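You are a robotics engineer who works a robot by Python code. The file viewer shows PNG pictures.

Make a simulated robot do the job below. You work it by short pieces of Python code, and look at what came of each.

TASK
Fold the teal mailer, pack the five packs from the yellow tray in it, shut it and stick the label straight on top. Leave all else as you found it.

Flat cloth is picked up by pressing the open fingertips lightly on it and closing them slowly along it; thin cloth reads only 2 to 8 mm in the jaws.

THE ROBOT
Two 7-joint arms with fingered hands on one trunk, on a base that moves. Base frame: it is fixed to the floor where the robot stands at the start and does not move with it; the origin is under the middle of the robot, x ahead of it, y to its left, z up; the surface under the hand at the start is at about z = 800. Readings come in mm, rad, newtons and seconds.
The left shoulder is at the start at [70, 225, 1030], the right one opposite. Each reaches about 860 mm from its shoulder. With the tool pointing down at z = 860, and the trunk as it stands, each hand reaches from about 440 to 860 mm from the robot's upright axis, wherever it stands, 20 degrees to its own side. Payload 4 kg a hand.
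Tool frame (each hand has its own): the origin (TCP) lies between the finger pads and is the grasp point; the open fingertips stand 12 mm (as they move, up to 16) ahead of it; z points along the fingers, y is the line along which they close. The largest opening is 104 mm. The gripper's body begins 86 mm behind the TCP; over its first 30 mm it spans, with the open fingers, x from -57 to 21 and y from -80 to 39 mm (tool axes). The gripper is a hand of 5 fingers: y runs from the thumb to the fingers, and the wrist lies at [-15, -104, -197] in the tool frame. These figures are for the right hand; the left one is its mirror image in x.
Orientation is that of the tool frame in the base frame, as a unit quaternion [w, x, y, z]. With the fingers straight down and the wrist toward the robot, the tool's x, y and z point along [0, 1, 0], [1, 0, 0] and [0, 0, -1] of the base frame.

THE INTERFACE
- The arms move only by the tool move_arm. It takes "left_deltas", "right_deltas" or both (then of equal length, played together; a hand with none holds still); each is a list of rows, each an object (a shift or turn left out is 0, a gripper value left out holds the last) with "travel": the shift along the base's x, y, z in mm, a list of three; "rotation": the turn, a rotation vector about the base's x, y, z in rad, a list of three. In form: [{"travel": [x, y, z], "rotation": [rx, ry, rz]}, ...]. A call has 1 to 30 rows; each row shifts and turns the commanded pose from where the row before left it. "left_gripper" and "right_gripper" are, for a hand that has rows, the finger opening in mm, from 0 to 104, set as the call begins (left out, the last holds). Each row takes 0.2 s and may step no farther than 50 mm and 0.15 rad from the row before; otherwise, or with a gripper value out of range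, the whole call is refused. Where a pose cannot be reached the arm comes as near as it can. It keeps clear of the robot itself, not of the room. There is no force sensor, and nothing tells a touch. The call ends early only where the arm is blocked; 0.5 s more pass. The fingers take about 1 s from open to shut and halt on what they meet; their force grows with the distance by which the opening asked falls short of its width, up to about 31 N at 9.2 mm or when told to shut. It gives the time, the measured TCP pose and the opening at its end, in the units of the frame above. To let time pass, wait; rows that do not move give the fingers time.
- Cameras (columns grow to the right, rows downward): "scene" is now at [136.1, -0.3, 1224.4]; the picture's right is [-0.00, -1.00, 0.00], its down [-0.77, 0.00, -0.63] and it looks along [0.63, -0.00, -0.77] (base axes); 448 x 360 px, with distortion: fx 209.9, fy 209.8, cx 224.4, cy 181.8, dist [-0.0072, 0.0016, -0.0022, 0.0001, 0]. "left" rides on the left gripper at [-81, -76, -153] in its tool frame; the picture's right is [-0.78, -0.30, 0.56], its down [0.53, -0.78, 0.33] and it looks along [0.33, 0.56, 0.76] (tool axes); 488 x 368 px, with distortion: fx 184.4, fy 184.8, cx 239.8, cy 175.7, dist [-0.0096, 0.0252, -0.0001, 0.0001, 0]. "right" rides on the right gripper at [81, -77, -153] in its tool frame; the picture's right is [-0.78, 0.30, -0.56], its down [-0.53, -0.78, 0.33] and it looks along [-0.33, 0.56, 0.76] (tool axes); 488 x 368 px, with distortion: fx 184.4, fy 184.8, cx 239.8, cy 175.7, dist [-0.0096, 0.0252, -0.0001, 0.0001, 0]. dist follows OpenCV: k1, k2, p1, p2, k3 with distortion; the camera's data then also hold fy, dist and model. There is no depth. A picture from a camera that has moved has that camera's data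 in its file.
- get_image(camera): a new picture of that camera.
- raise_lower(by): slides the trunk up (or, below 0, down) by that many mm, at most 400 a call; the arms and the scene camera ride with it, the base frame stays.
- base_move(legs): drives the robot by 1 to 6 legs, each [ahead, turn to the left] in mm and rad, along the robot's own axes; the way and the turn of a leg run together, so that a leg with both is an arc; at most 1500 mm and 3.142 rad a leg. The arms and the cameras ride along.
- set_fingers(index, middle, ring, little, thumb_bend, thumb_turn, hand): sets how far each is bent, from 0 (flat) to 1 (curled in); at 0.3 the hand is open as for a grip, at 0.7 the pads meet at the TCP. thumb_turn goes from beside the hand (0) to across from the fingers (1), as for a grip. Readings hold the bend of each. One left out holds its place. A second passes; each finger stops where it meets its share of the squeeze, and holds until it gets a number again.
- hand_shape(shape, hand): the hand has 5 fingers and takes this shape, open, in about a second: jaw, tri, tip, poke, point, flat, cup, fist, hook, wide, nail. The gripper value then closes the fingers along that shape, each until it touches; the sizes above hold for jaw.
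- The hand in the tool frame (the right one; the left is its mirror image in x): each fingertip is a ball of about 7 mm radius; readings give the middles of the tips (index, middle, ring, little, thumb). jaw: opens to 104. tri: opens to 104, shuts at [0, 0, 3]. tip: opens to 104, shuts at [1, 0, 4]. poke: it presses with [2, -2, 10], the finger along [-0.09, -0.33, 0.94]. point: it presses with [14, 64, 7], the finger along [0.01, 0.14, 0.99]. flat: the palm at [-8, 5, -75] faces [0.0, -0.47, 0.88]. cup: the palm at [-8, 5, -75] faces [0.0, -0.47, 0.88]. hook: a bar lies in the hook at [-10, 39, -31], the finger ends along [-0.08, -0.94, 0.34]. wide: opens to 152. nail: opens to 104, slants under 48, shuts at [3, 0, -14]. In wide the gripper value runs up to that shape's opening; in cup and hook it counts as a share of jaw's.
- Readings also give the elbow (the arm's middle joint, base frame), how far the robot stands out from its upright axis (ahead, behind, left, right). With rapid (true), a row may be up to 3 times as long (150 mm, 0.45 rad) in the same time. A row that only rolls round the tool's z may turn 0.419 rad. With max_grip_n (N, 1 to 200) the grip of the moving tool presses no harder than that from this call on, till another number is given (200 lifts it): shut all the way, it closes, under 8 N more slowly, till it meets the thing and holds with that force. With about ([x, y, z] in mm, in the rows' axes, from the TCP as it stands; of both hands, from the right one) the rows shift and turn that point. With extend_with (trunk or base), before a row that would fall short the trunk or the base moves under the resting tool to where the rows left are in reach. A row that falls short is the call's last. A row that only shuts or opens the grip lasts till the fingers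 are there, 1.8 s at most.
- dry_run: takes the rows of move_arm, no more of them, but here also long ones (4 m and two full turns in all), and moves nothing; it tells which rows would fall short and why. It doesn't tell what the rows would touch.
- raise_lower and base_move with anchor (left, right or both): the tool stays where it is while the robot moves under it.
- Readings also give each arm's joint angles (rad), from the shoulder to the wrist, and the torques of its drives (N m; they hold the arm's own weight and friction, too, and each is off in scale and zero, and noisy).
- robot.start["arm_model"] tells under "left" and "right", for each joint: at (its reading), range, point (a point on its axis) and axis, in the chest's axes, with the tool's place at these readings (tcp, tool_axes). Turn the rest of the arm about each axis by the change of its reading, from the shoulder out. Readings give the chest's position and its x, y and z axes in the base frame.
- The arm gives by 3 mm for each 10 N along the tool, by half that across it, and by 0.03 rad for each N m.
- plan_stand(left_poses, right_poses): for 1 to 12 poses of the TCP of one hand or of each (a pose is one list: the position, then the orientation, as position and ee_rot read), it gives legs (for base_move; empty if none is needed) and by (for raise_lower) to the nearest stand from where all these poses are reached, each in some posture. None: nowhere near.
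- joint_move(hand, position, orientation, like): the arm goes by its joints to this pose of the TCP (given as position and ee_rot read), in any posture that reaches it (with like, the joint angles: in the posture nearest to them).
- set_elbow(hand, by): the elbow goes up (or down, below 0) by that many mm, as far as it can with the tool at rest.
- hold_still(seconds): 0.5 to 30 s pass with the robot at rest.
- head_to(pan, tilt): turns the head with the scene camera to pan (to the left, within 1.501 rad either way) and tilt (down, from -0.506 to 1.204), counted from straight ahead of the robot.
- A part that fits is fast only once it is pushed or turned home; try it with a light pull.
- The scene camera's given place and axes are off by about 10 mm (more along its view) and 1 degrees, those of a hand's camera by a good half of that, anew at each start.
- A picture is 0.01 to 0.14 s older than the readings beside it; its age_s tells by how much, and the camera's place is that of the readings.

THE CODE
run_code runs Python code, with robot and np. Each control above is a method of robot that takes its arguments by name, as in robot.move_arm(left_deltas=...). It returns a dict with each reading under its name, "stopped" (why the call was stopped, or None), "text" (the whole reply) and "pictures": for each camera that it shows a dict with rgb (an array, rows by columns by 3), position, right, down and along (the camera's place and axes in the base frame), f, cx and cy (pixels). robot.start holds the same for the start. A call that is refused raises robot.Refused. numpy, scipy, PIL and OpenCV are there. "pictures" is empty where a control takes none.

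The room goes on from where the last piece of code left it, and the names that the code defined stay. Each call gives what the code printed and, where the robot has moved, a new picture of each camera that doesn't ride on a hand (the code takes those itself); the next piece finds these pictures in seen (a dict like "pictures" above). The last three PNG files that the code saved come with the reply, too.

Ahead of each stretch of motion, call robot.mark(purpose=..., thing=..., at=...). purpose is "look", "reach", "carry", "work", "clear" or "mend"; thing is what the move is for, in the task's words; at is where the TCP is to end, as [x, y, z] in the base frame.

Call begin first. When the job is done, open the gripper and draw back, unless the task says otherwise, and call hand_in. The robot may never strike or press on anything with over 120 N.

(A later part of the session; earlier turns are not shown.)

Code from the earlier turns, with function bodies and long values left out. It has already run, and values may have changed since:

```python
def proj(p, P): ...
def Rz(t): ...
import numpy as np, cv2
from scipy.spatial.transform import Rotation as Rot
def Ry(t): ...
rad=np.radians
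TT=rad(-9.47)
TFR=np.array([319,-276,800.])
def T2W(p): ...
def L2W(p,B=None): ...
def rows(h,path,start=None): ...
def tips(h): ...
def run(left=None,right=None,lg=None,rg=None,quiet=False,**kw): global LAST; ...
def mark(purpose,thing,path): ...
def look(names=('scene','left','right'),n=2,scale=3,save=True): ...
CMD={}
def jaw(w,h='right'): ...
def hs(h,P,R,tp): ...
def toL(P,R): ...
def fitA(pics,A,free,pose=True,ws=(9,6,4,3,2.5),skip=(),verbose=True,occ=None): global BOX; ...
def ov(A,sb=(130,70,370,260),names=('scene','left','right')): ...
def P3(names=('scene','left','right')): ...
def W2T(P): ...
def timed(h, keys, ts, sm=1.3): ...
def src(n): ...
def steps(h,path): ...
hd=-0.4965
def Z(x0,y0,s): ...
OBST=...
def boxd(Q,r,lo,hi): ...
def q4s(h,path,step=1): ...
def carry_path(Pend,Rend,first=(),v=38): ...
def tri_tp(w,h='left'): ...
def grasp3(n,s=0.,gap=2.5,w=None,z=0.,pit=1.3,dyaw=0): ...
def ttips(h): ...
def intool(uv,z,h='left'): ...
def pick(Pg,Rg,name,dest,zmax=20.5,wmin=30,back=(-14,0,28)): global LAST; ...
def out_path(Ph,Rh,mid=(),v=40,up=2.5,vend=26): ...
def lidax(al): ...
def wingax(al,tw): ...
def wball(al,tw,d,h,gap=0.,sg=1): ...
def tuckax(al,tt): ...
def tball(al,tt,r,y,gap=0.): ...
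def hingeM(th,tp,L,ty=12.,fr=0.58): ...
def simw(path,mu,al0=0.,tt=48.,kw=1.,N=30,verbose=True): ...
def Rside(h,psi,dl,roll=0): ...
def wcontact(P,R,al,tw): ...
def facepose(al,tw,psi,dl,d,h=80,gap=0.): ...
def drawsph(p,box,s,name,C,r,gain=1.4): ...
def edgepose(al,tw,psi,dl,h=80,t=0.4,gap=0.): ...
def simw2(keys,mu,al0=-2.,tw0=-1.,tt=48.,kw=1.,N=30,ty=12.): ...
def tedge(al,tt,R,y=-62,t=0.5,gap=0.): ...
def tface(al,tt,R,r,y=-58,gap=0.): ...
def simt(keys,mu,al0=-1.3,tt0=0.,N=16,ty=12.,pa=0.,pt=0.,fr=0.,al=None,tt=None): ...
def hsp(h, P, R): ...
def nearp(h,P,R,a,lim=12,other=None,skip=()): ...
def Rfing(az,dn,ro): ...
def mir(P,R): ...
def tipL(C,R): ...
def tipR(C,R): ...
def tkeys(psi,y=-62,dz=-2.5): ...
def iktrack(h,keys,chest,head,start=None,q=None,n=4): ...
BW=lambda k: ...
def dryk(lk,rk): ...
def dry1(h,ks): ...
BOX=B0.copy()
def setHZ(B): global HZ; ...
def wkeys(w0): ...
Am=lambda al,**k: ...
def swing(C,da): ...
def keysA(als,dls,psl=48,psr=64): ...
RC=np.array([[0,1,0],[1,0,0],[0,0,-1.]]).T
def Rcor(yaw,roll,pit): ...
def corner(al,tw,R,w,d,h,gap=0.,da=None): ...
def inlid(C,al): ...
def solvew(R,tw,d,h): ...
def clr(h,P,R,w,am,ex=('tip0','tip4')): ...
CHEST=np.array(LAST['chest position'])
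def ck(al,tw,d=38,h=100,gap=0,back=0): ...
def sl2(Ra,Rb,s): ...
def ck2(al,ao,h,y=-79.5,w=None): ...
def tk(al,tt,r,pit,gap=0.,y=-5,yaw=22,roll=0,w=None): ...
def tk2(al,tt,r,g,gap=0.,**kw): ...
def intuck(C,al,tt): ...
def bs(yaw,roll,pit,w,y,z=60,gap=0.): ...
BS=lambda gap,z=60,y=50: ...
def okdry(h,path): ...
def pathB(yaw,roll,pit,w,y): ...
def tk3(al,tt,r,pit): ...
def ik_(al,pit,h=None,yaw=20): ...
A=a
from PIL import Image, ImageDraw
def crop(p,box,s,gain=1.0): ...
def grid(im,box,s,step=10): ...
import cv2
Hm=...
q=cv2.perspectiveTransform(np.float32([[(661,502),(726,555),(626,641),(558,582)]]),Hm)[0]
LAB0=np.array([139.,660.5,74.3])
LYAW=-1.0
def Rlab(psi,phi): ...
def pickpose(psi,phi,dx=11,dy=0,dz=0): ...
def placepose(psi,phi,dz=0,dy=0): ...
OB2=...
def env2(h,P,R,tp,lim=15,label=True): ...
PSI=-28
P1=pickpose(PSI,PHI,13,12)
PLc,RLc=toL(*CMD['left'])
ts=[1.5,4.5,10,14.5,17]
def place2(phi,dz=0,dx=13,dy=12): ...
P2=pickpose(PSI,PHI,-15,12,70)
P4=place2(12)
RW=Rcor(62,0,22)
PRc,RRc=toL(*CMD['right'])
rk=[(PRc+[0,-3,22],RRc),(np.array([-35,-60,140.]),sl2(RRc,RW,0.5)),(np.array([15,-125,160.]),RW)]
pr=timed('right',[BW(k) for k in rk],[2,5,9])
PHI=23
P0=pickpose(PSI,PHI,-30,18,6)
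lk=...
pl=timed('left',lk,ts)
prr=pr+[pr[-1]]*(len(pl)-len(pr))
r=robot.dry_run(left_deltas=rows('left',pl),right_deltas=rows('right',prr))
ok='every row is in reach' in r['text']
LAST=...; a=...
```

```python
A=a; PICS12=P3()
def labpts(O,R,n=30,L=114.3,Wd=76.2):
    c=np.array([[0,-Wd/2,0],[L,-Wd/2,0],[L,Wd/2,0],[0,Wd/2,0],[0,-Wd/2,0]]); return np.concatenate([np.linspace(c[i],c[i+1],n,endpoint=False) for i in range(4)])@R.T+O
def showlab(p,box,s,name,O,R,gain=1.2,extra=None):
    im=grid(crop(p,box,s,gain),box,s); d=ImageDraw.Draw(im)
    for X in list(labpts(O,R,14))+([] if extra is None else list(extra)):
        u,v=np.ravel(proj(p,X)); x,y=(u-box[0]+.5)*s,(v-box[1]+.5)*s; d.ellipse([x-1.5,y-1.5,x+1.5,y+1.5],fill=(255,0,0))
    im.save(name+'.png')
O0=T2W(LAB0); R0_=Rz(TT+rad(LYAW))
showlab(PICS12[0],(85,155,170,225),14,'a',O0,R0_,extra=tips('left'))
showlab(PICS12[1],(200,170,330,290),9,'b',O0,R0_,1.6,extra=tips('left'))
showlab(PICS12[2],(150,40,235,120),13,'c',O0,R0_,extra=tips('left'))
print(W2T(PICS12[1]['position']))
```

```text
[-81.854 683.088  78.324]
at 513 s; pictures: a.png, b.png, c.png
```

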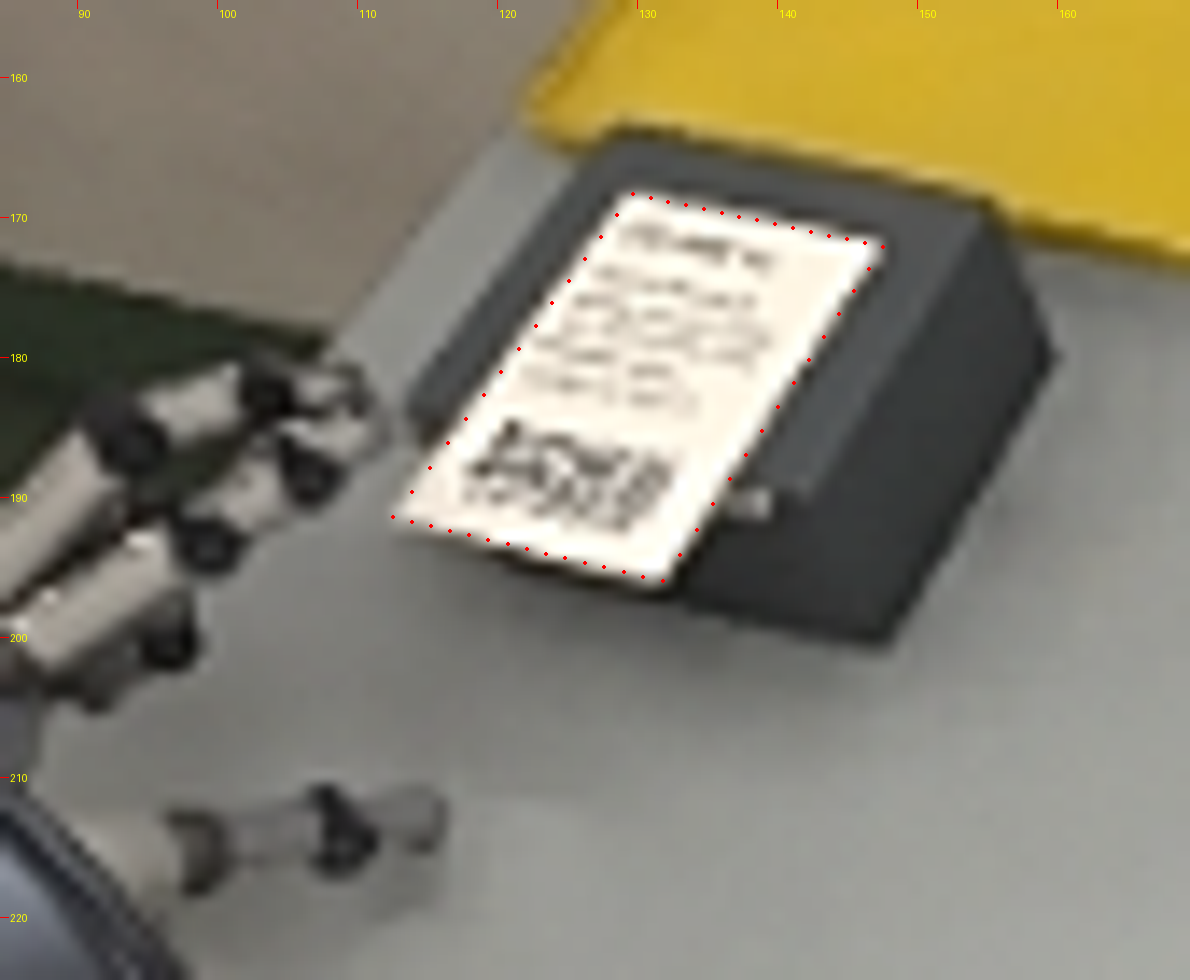

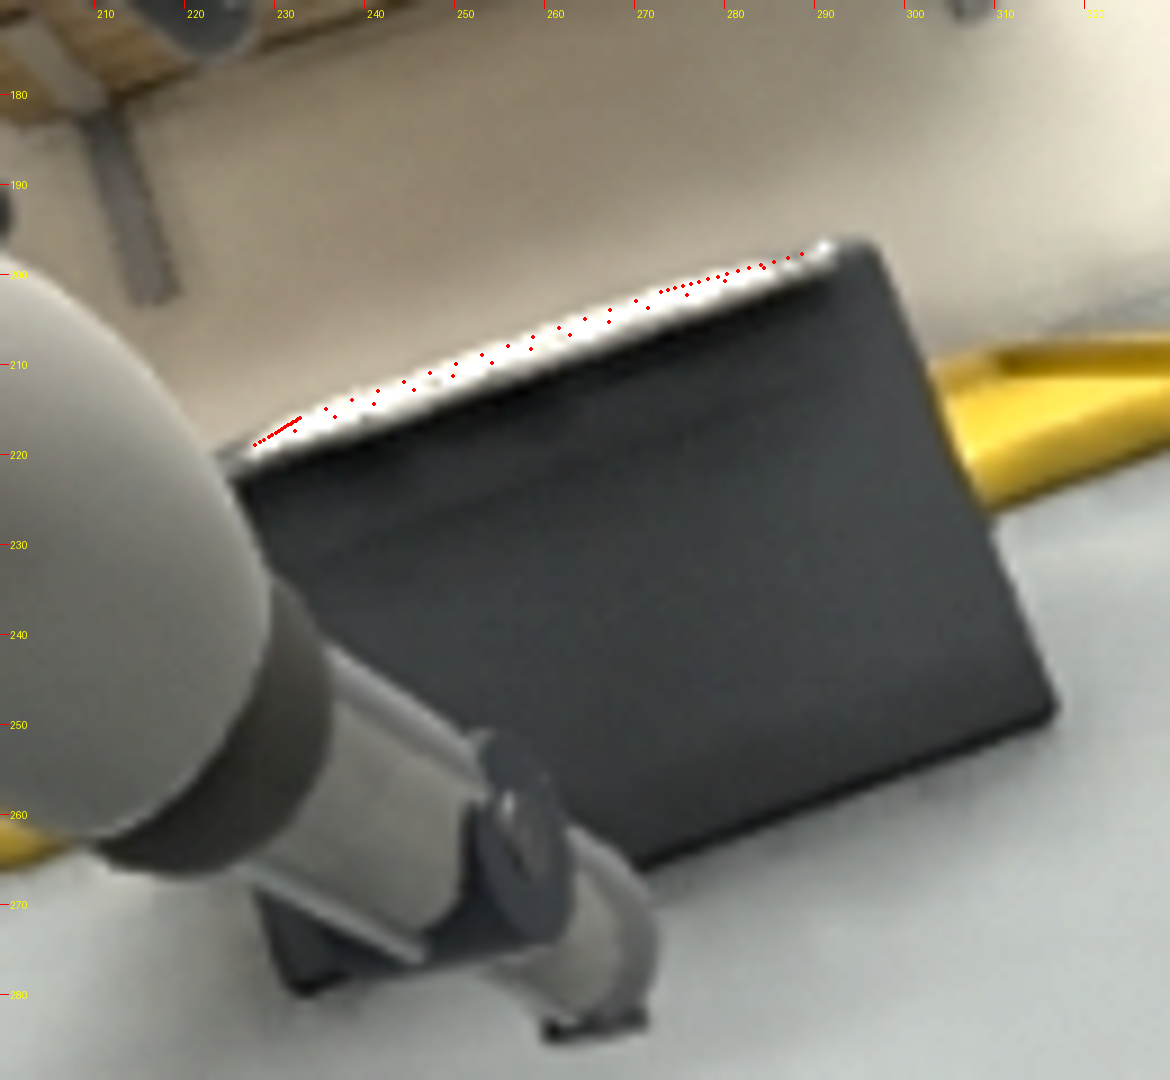

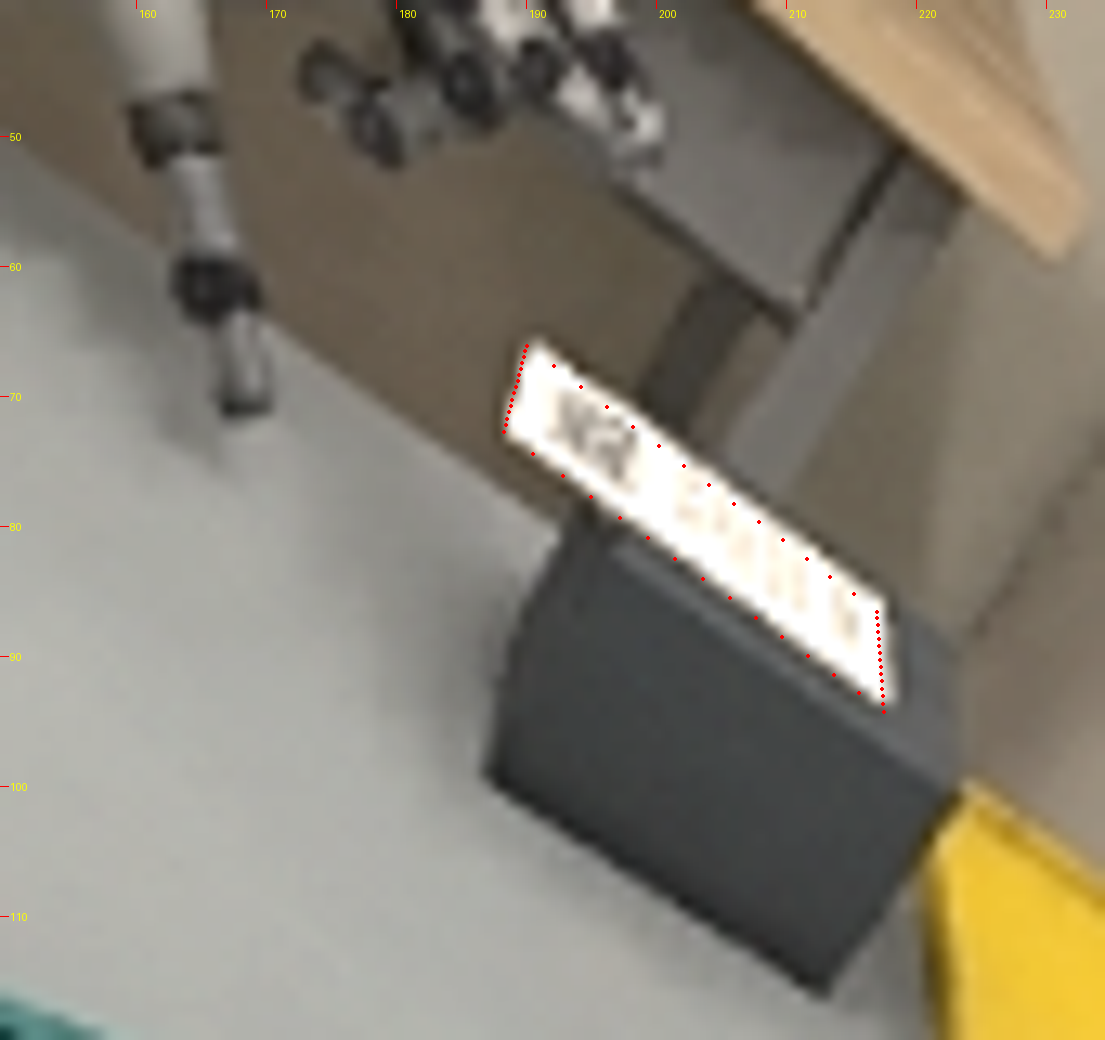

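```python
P1=pickpose(PSI,PHI,12,12,0)
pl=timed('left',[pickpose(PSI,PHI,-16,15,3),P1],[2.2,5]); print(steps('left',pl),env2('left',*P1,tri_tp(28,'left'),15))
mark('reach','label',pl); run(pl,None,lg=28)
look(); ps=P3(); print(np.array([W2T(t) for t in tips('left')]).round(1))
showlab(ps[0],(85,155,170,225),14,'a',O0,R0_,extra=tips('left'))
showlab(ps[1],(190,140,330,290),8,'b',O0,R0_,1.6,extra=tips('left'))
showlab(ps[2],(150,40,235,120),13,'c',O0,R0_,extra=tips('left'))
```

```text
(10.1, 0.0) ['disp~tip1 11.3', 'rod~tip1 10.1', 'label~tip1 9.5']
t 514.8 stopped: None
  left at [117.  489.8  75.2] ypr [-40.3  69.  -10.7] err [-0.8 -0.3  0.4] rot [0.003 0.007 0.002] w 25.0
    q [-0.426, 0.504, 0.782, 0.883, -0.38, 1.41, 1.164] tq [-3.71, 15.15, 4.79, 5.3, 0.67, 0.6, -0.07] elbow [-258.  491.  210.]
[[-319.1  712.2 -706.6]
 [-310.   727.1 -709.3]
 [-359.   773.7 -716.5]
 [-357.6  786.1 -717.3]
 [-330.2  721.4 -743.5]]
at 515 s; pictures: scene, a.png, b.png, c.png
```

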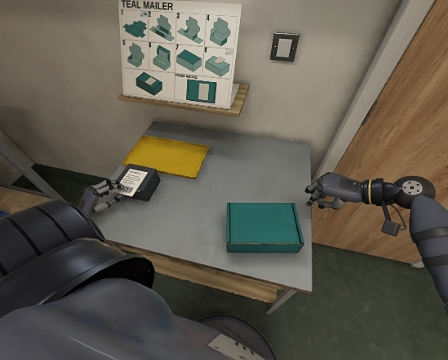

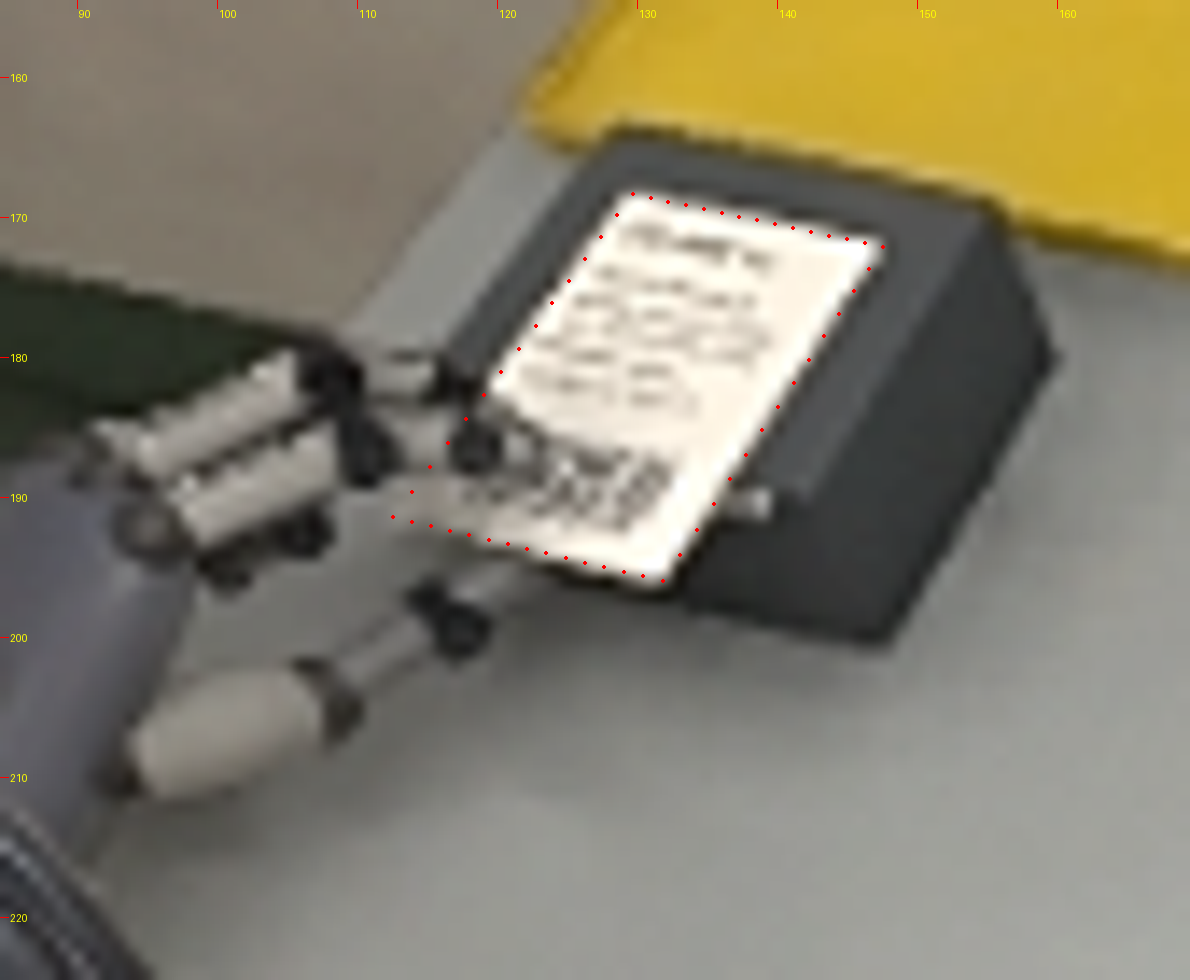

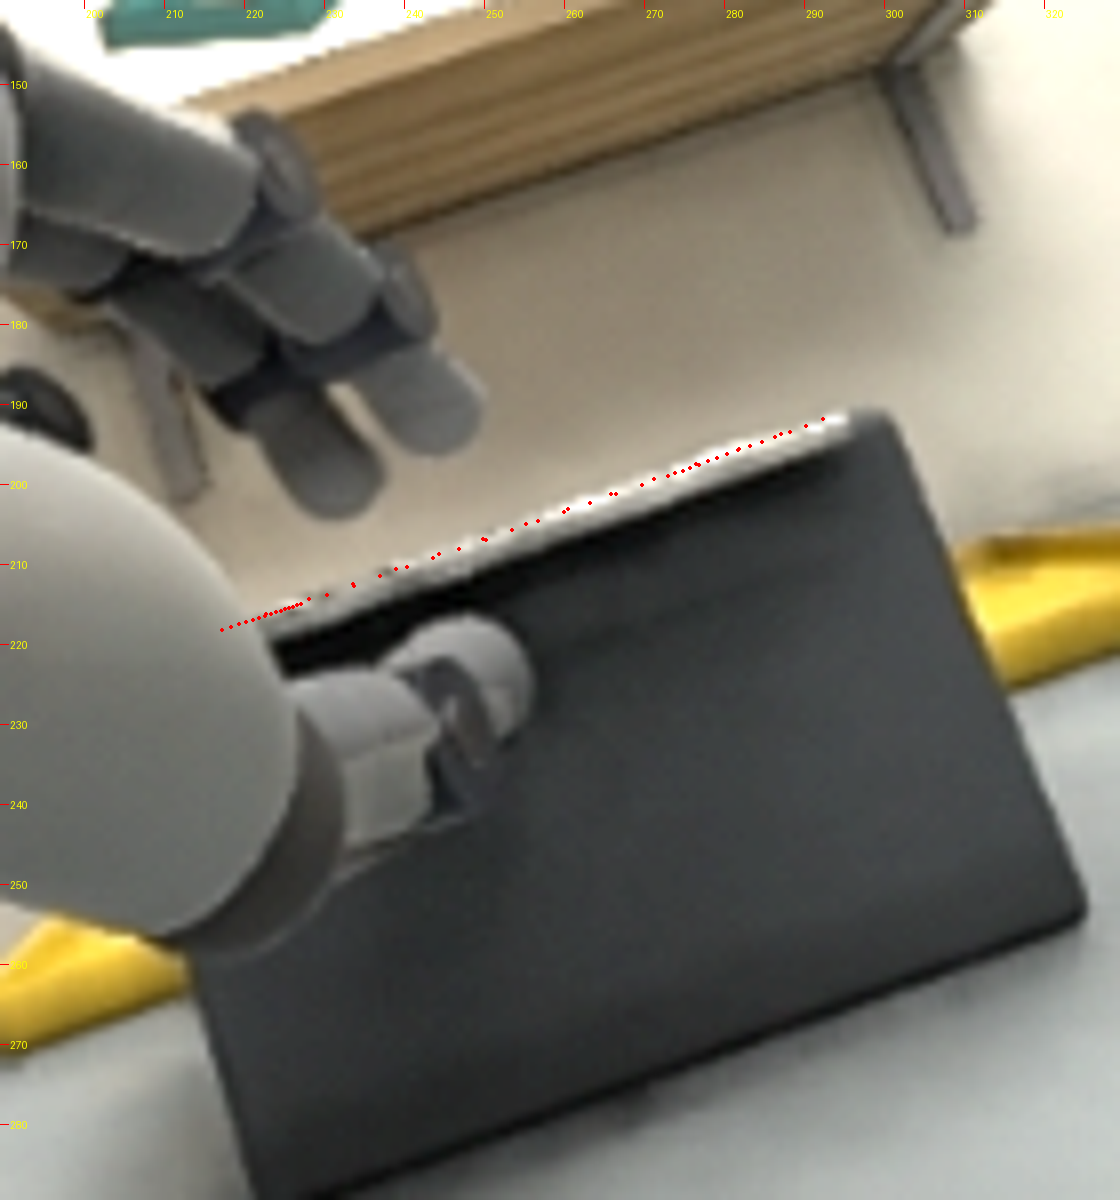

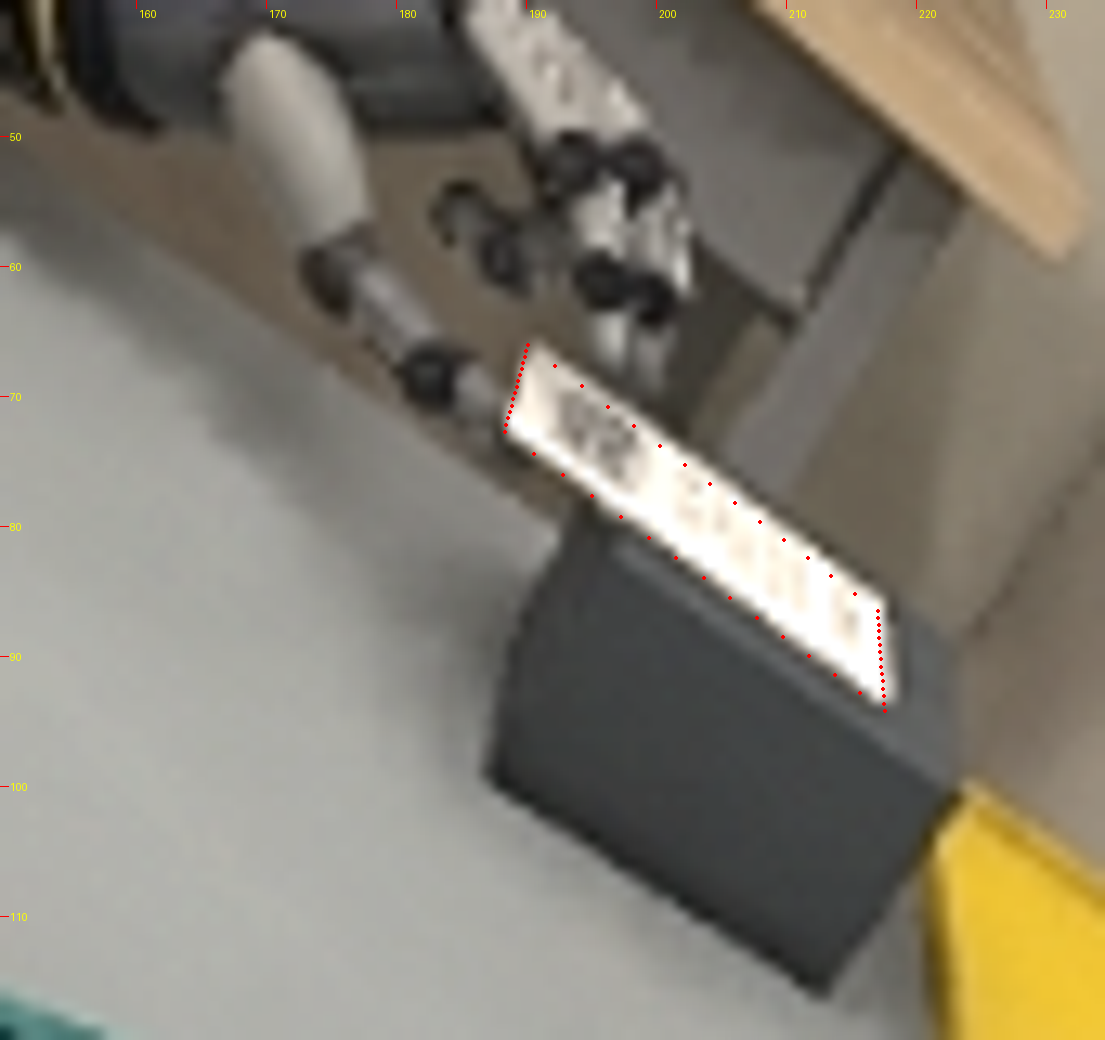

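```python
run([CMD['left']],None,lg=0,max_grip_n=12)
look(); ps=P3(); print(np.array([W2T(L2W(t)) for t in tips('left')]).round(1)); print(np.round(LAST['left_fingertips'],1)); print(LAST['text'][:300])
TW=lambda h:[L2W(t) for t in tips(h)]
showlab(ps[0],(85,155,170,225),14,'a',O0,R0_,extra=TW('left'))
showlab(ps[1],(190,140,330,290),8,'b',O0,R0_,1.6,extra=TW('left'))
showlab(ps[2],(150,40,235,120),13,'c',O0,R0_,extra=TW('left'))
```

```text
t 516.6 stopped: None
  left at [118.7 489.   76.5] ypr [-40.4  69.2 -10.6] err [ 0.9 -1.1  1.7] rot [0.003 0.003 0.001] w 0.2
    q [-0.422, 0.506, 0.782, 0.88, -0.379, 1.412, 1.161] tq [-3.56, 14.86, 3.7, 3.99, 0.23, 0.41, -0.13] elbow [-259.  489.  210.]
[[151.6 664.2  81.6]
 [160.6 677.1  81.2]
 [109.5 724.3  87.7]
 [109.  737.   87.5]
 [149.1 671.9  72.1]]
[[ -7.7   5.    3.9]
 [  7.7   8.    5.1]
 [ 25.1  -6.5 -61.1]
 [ 36.   -7.  -67.5]
 [ -0.3  -4.8   1.5]]
time: 516.6
left_position: [577.6, 363.0, 877.0]
left_ee_rot: [0.539, 0.708, 0.416, 0.187]
left_gripper_width: 0.2
left_shape: tri
left_bend: [0.7, 0.69, 0.99, 1.0, 0.71, 1.0]
left_fingertips: [[-7.7, 5.0, 3.9], [7.7, 8.0, 5.1], [25.1, -6.5, -61.1], [36.0, -7.0, -67.5], [-0.3, -4.8, 1.5]]
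left_joint
at 517 s; pictures: scene, a.png, b.png, c.png
```

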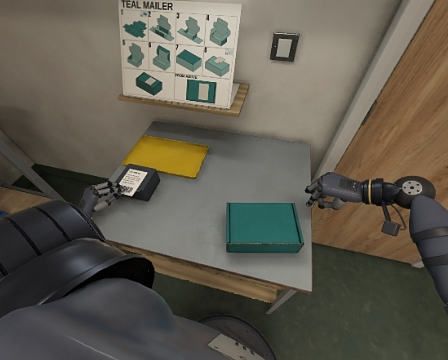

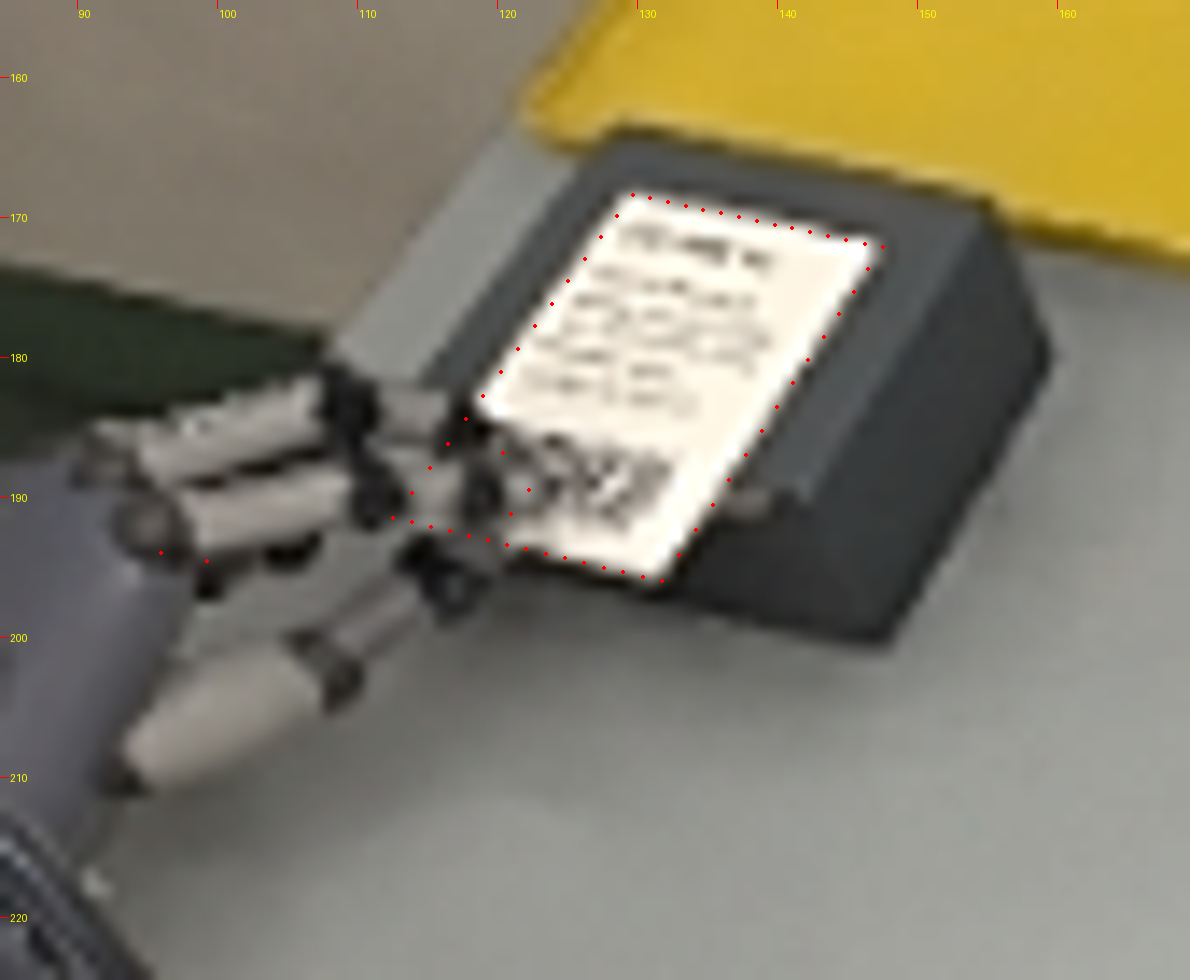

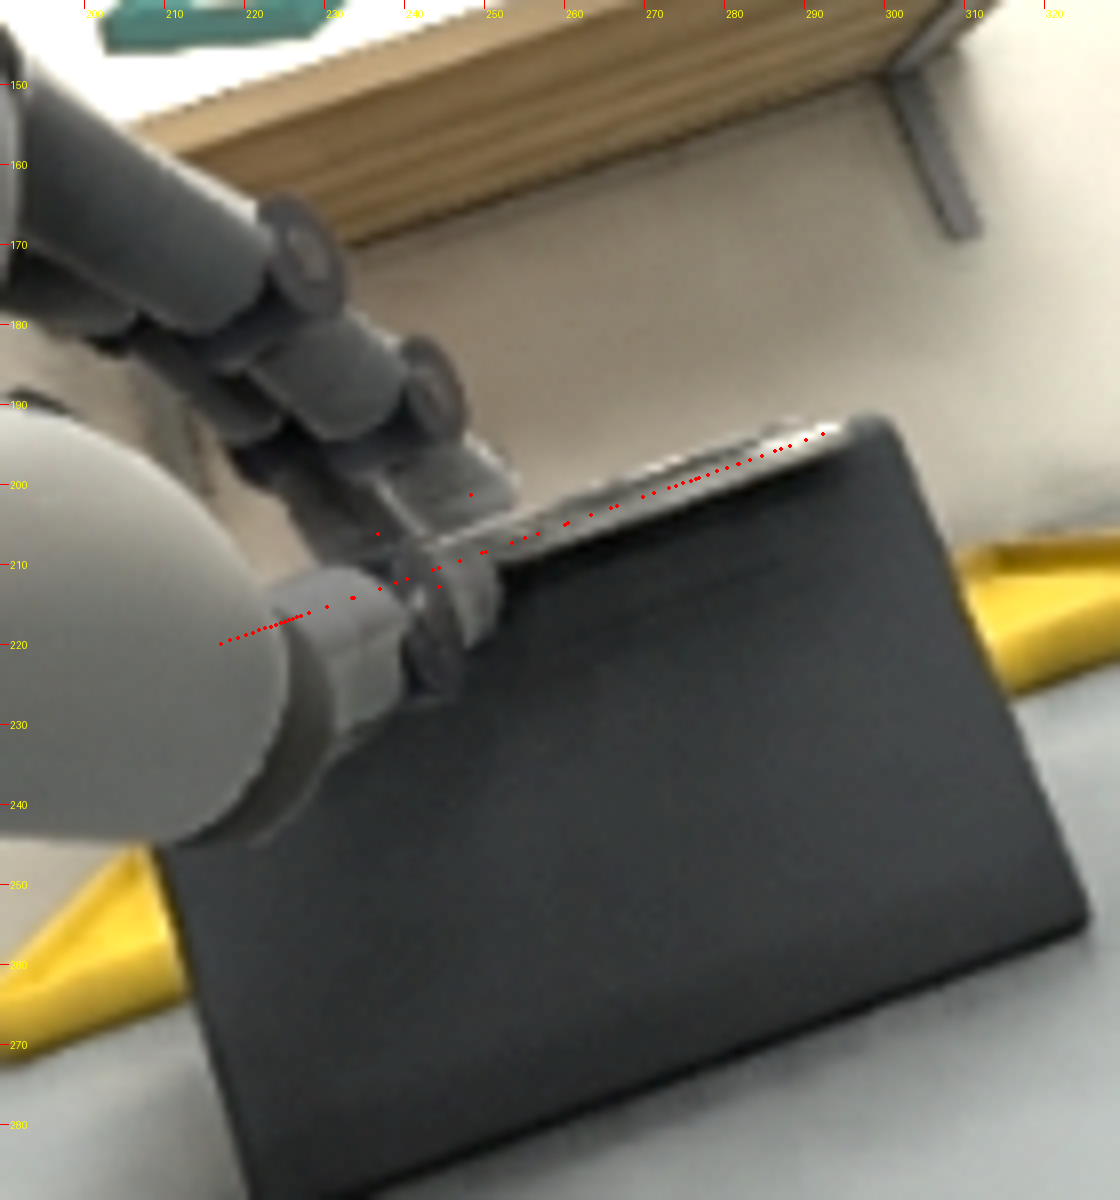

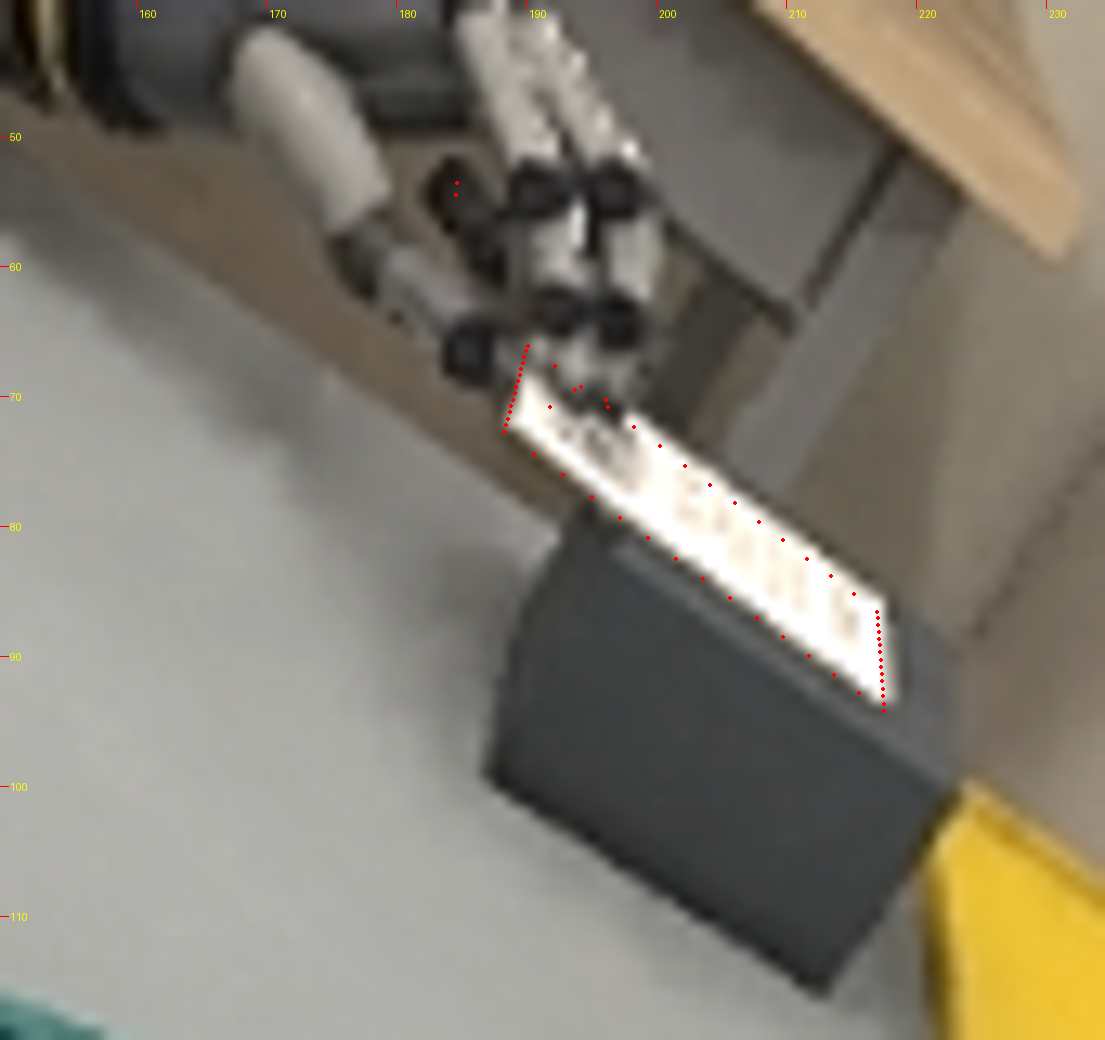

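```python
pl=timed('left',[pickpose(PSI,PHI,2,12,7),pickpose(PSI,PHI,-18,12,42)],[2.5,6]); print(steps('left',pl))
mark('carry','label',pl); run(pl,None)
look(); ps=P3(); print(np.round(LAST['left_fingertips'],1))
showlab(ps[0],(85,145,170,215),14,'a',O0,R0_,extra=TW('left'))
showlab(ps[1],(190,140,350,290),8,'b',O0,R0_,1.6,extra=TW('left'))
showlab(ps[2],(150,30,235,120),13,'c',O0,R0_,extra=TW('left'))
```

```text
(11.5, 0.0)
t 518.5 stopped: None
  left at [ 88.9 497.2 116.7] ypr [-40.4  69.3 -10.6] err [ 0.2 -0.4 -0.1] rot [0.001 0.003 0.001] w 0.1
    q [-0.597, 0.443, 0.859, 1.138, -0.335, 1.321, 1.234] tq [-5.05, 13.23, 5.55, 5.22, 0.7, 0.74, -0.12] elbow [-312.  501.  225.]
[[ -8.8   3.9   3.3]
 [  8.6   5.8   1.4]
 [ 25.7  -4.3 -66.3]
 [ 36.8  -4.8 -70.9]
 [  0.   -4.5   2.2]]
at 518 s; pictures: scene, a.png, b.png, c.png
```

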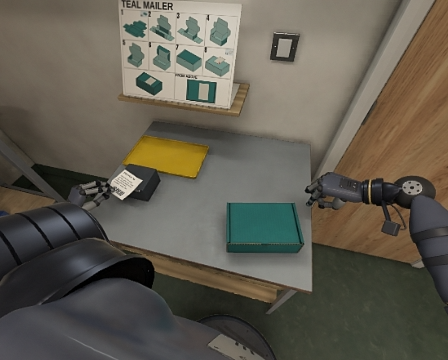

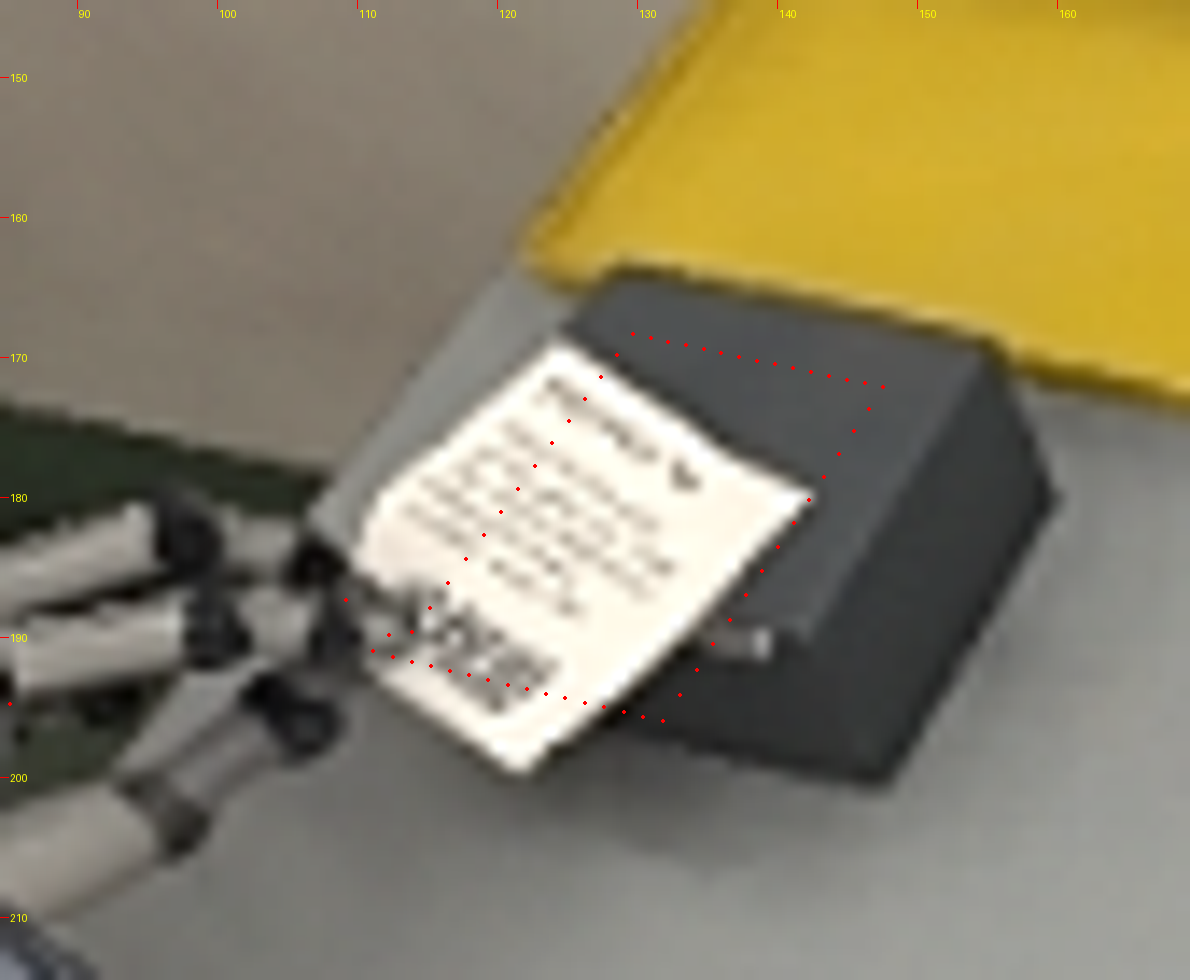

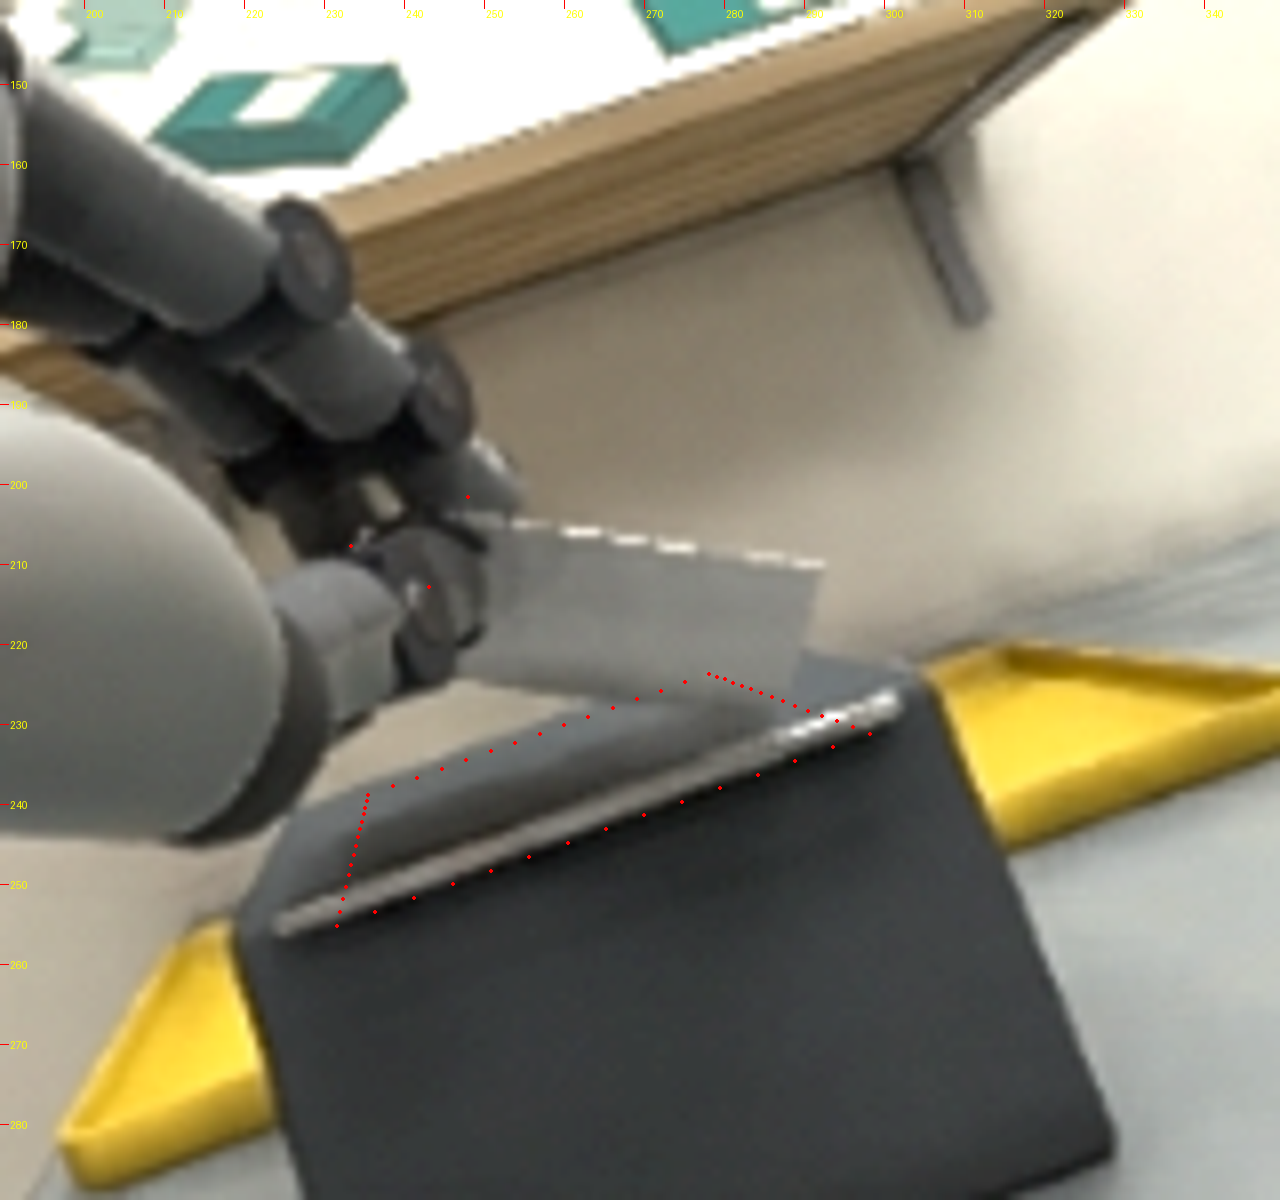

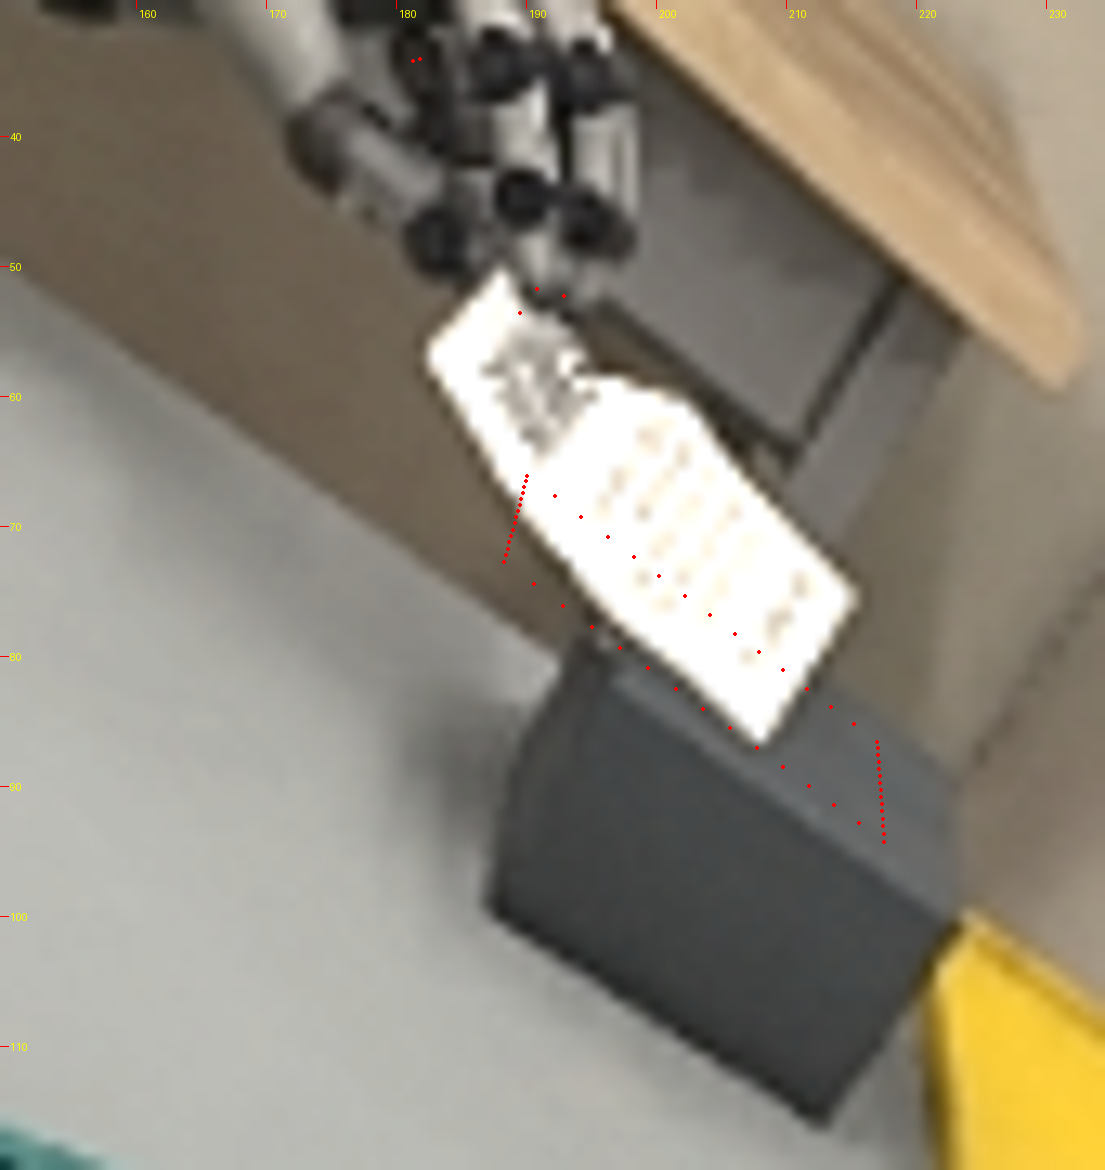

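```python
Pm=(T2W((118,500,190)),Rz(TT+rad(4))@Rlab(PSI,16))
pl=timed('left',[pickpose(PSI,PHI-2,-22,0,92),Pm],[3.5,11]); print(steps('left',pl))
r=robot.dry_run(left_deltas=rows('left',pl+[place2(14,90),place2(14,10)])); ok='every row is in reach' in r['text']; print(ok)
if ok:
    mark('carry','label',pl); run(pl,None)
    look(); ps=P3(); print(np.round(LAST['left_fingertips'],1))
    def around(p,X,half,s,name,gain=1.1):
        u,v=np.ravel(proj(p,X)); b=(int(u-half),int(v-half),int(u+half),int(v+half)); grid(crop(p,b,s,gain),b,s).save(name+'.png'); return b
    Xc=CMD['left'][0]+Rz(TT)@[40,-10,-25]
    around(ps[0],Xc,40,14,'a'); around(ps[1],Xc,75,7,'b',1.5); around(ps[2],Xc,50,11,'c',0.9)
```

```text
(21.9, 0.016)
True
t 521.5 stopped: None
  left at [ 47.6 326.9 190.1] ypr [-36.7  75.9  -7.4] err [ 0.1 -1.4  0.6] rot [-0.001 -0.001 -0.004] w 0.2
    q [-0.679, 0.017, 0.75, 1.895, -0.426, 0.915, 1.112] tq [-5.73, 5.47, 3.55, 7.51, 0.43, 0.6, -0.02] elbow [-419.  409.  207.]
[[ -8.8   3.9   3.3]
 [  9.    6.5   2.7]
 [ 25.7  -4.3 -66.3]
 [ 36.8  -4.8 -70.9]
 [  0.   -4.5   2.2]]
at 521 s; pictures: scene, a.png, b.png, c.png
```

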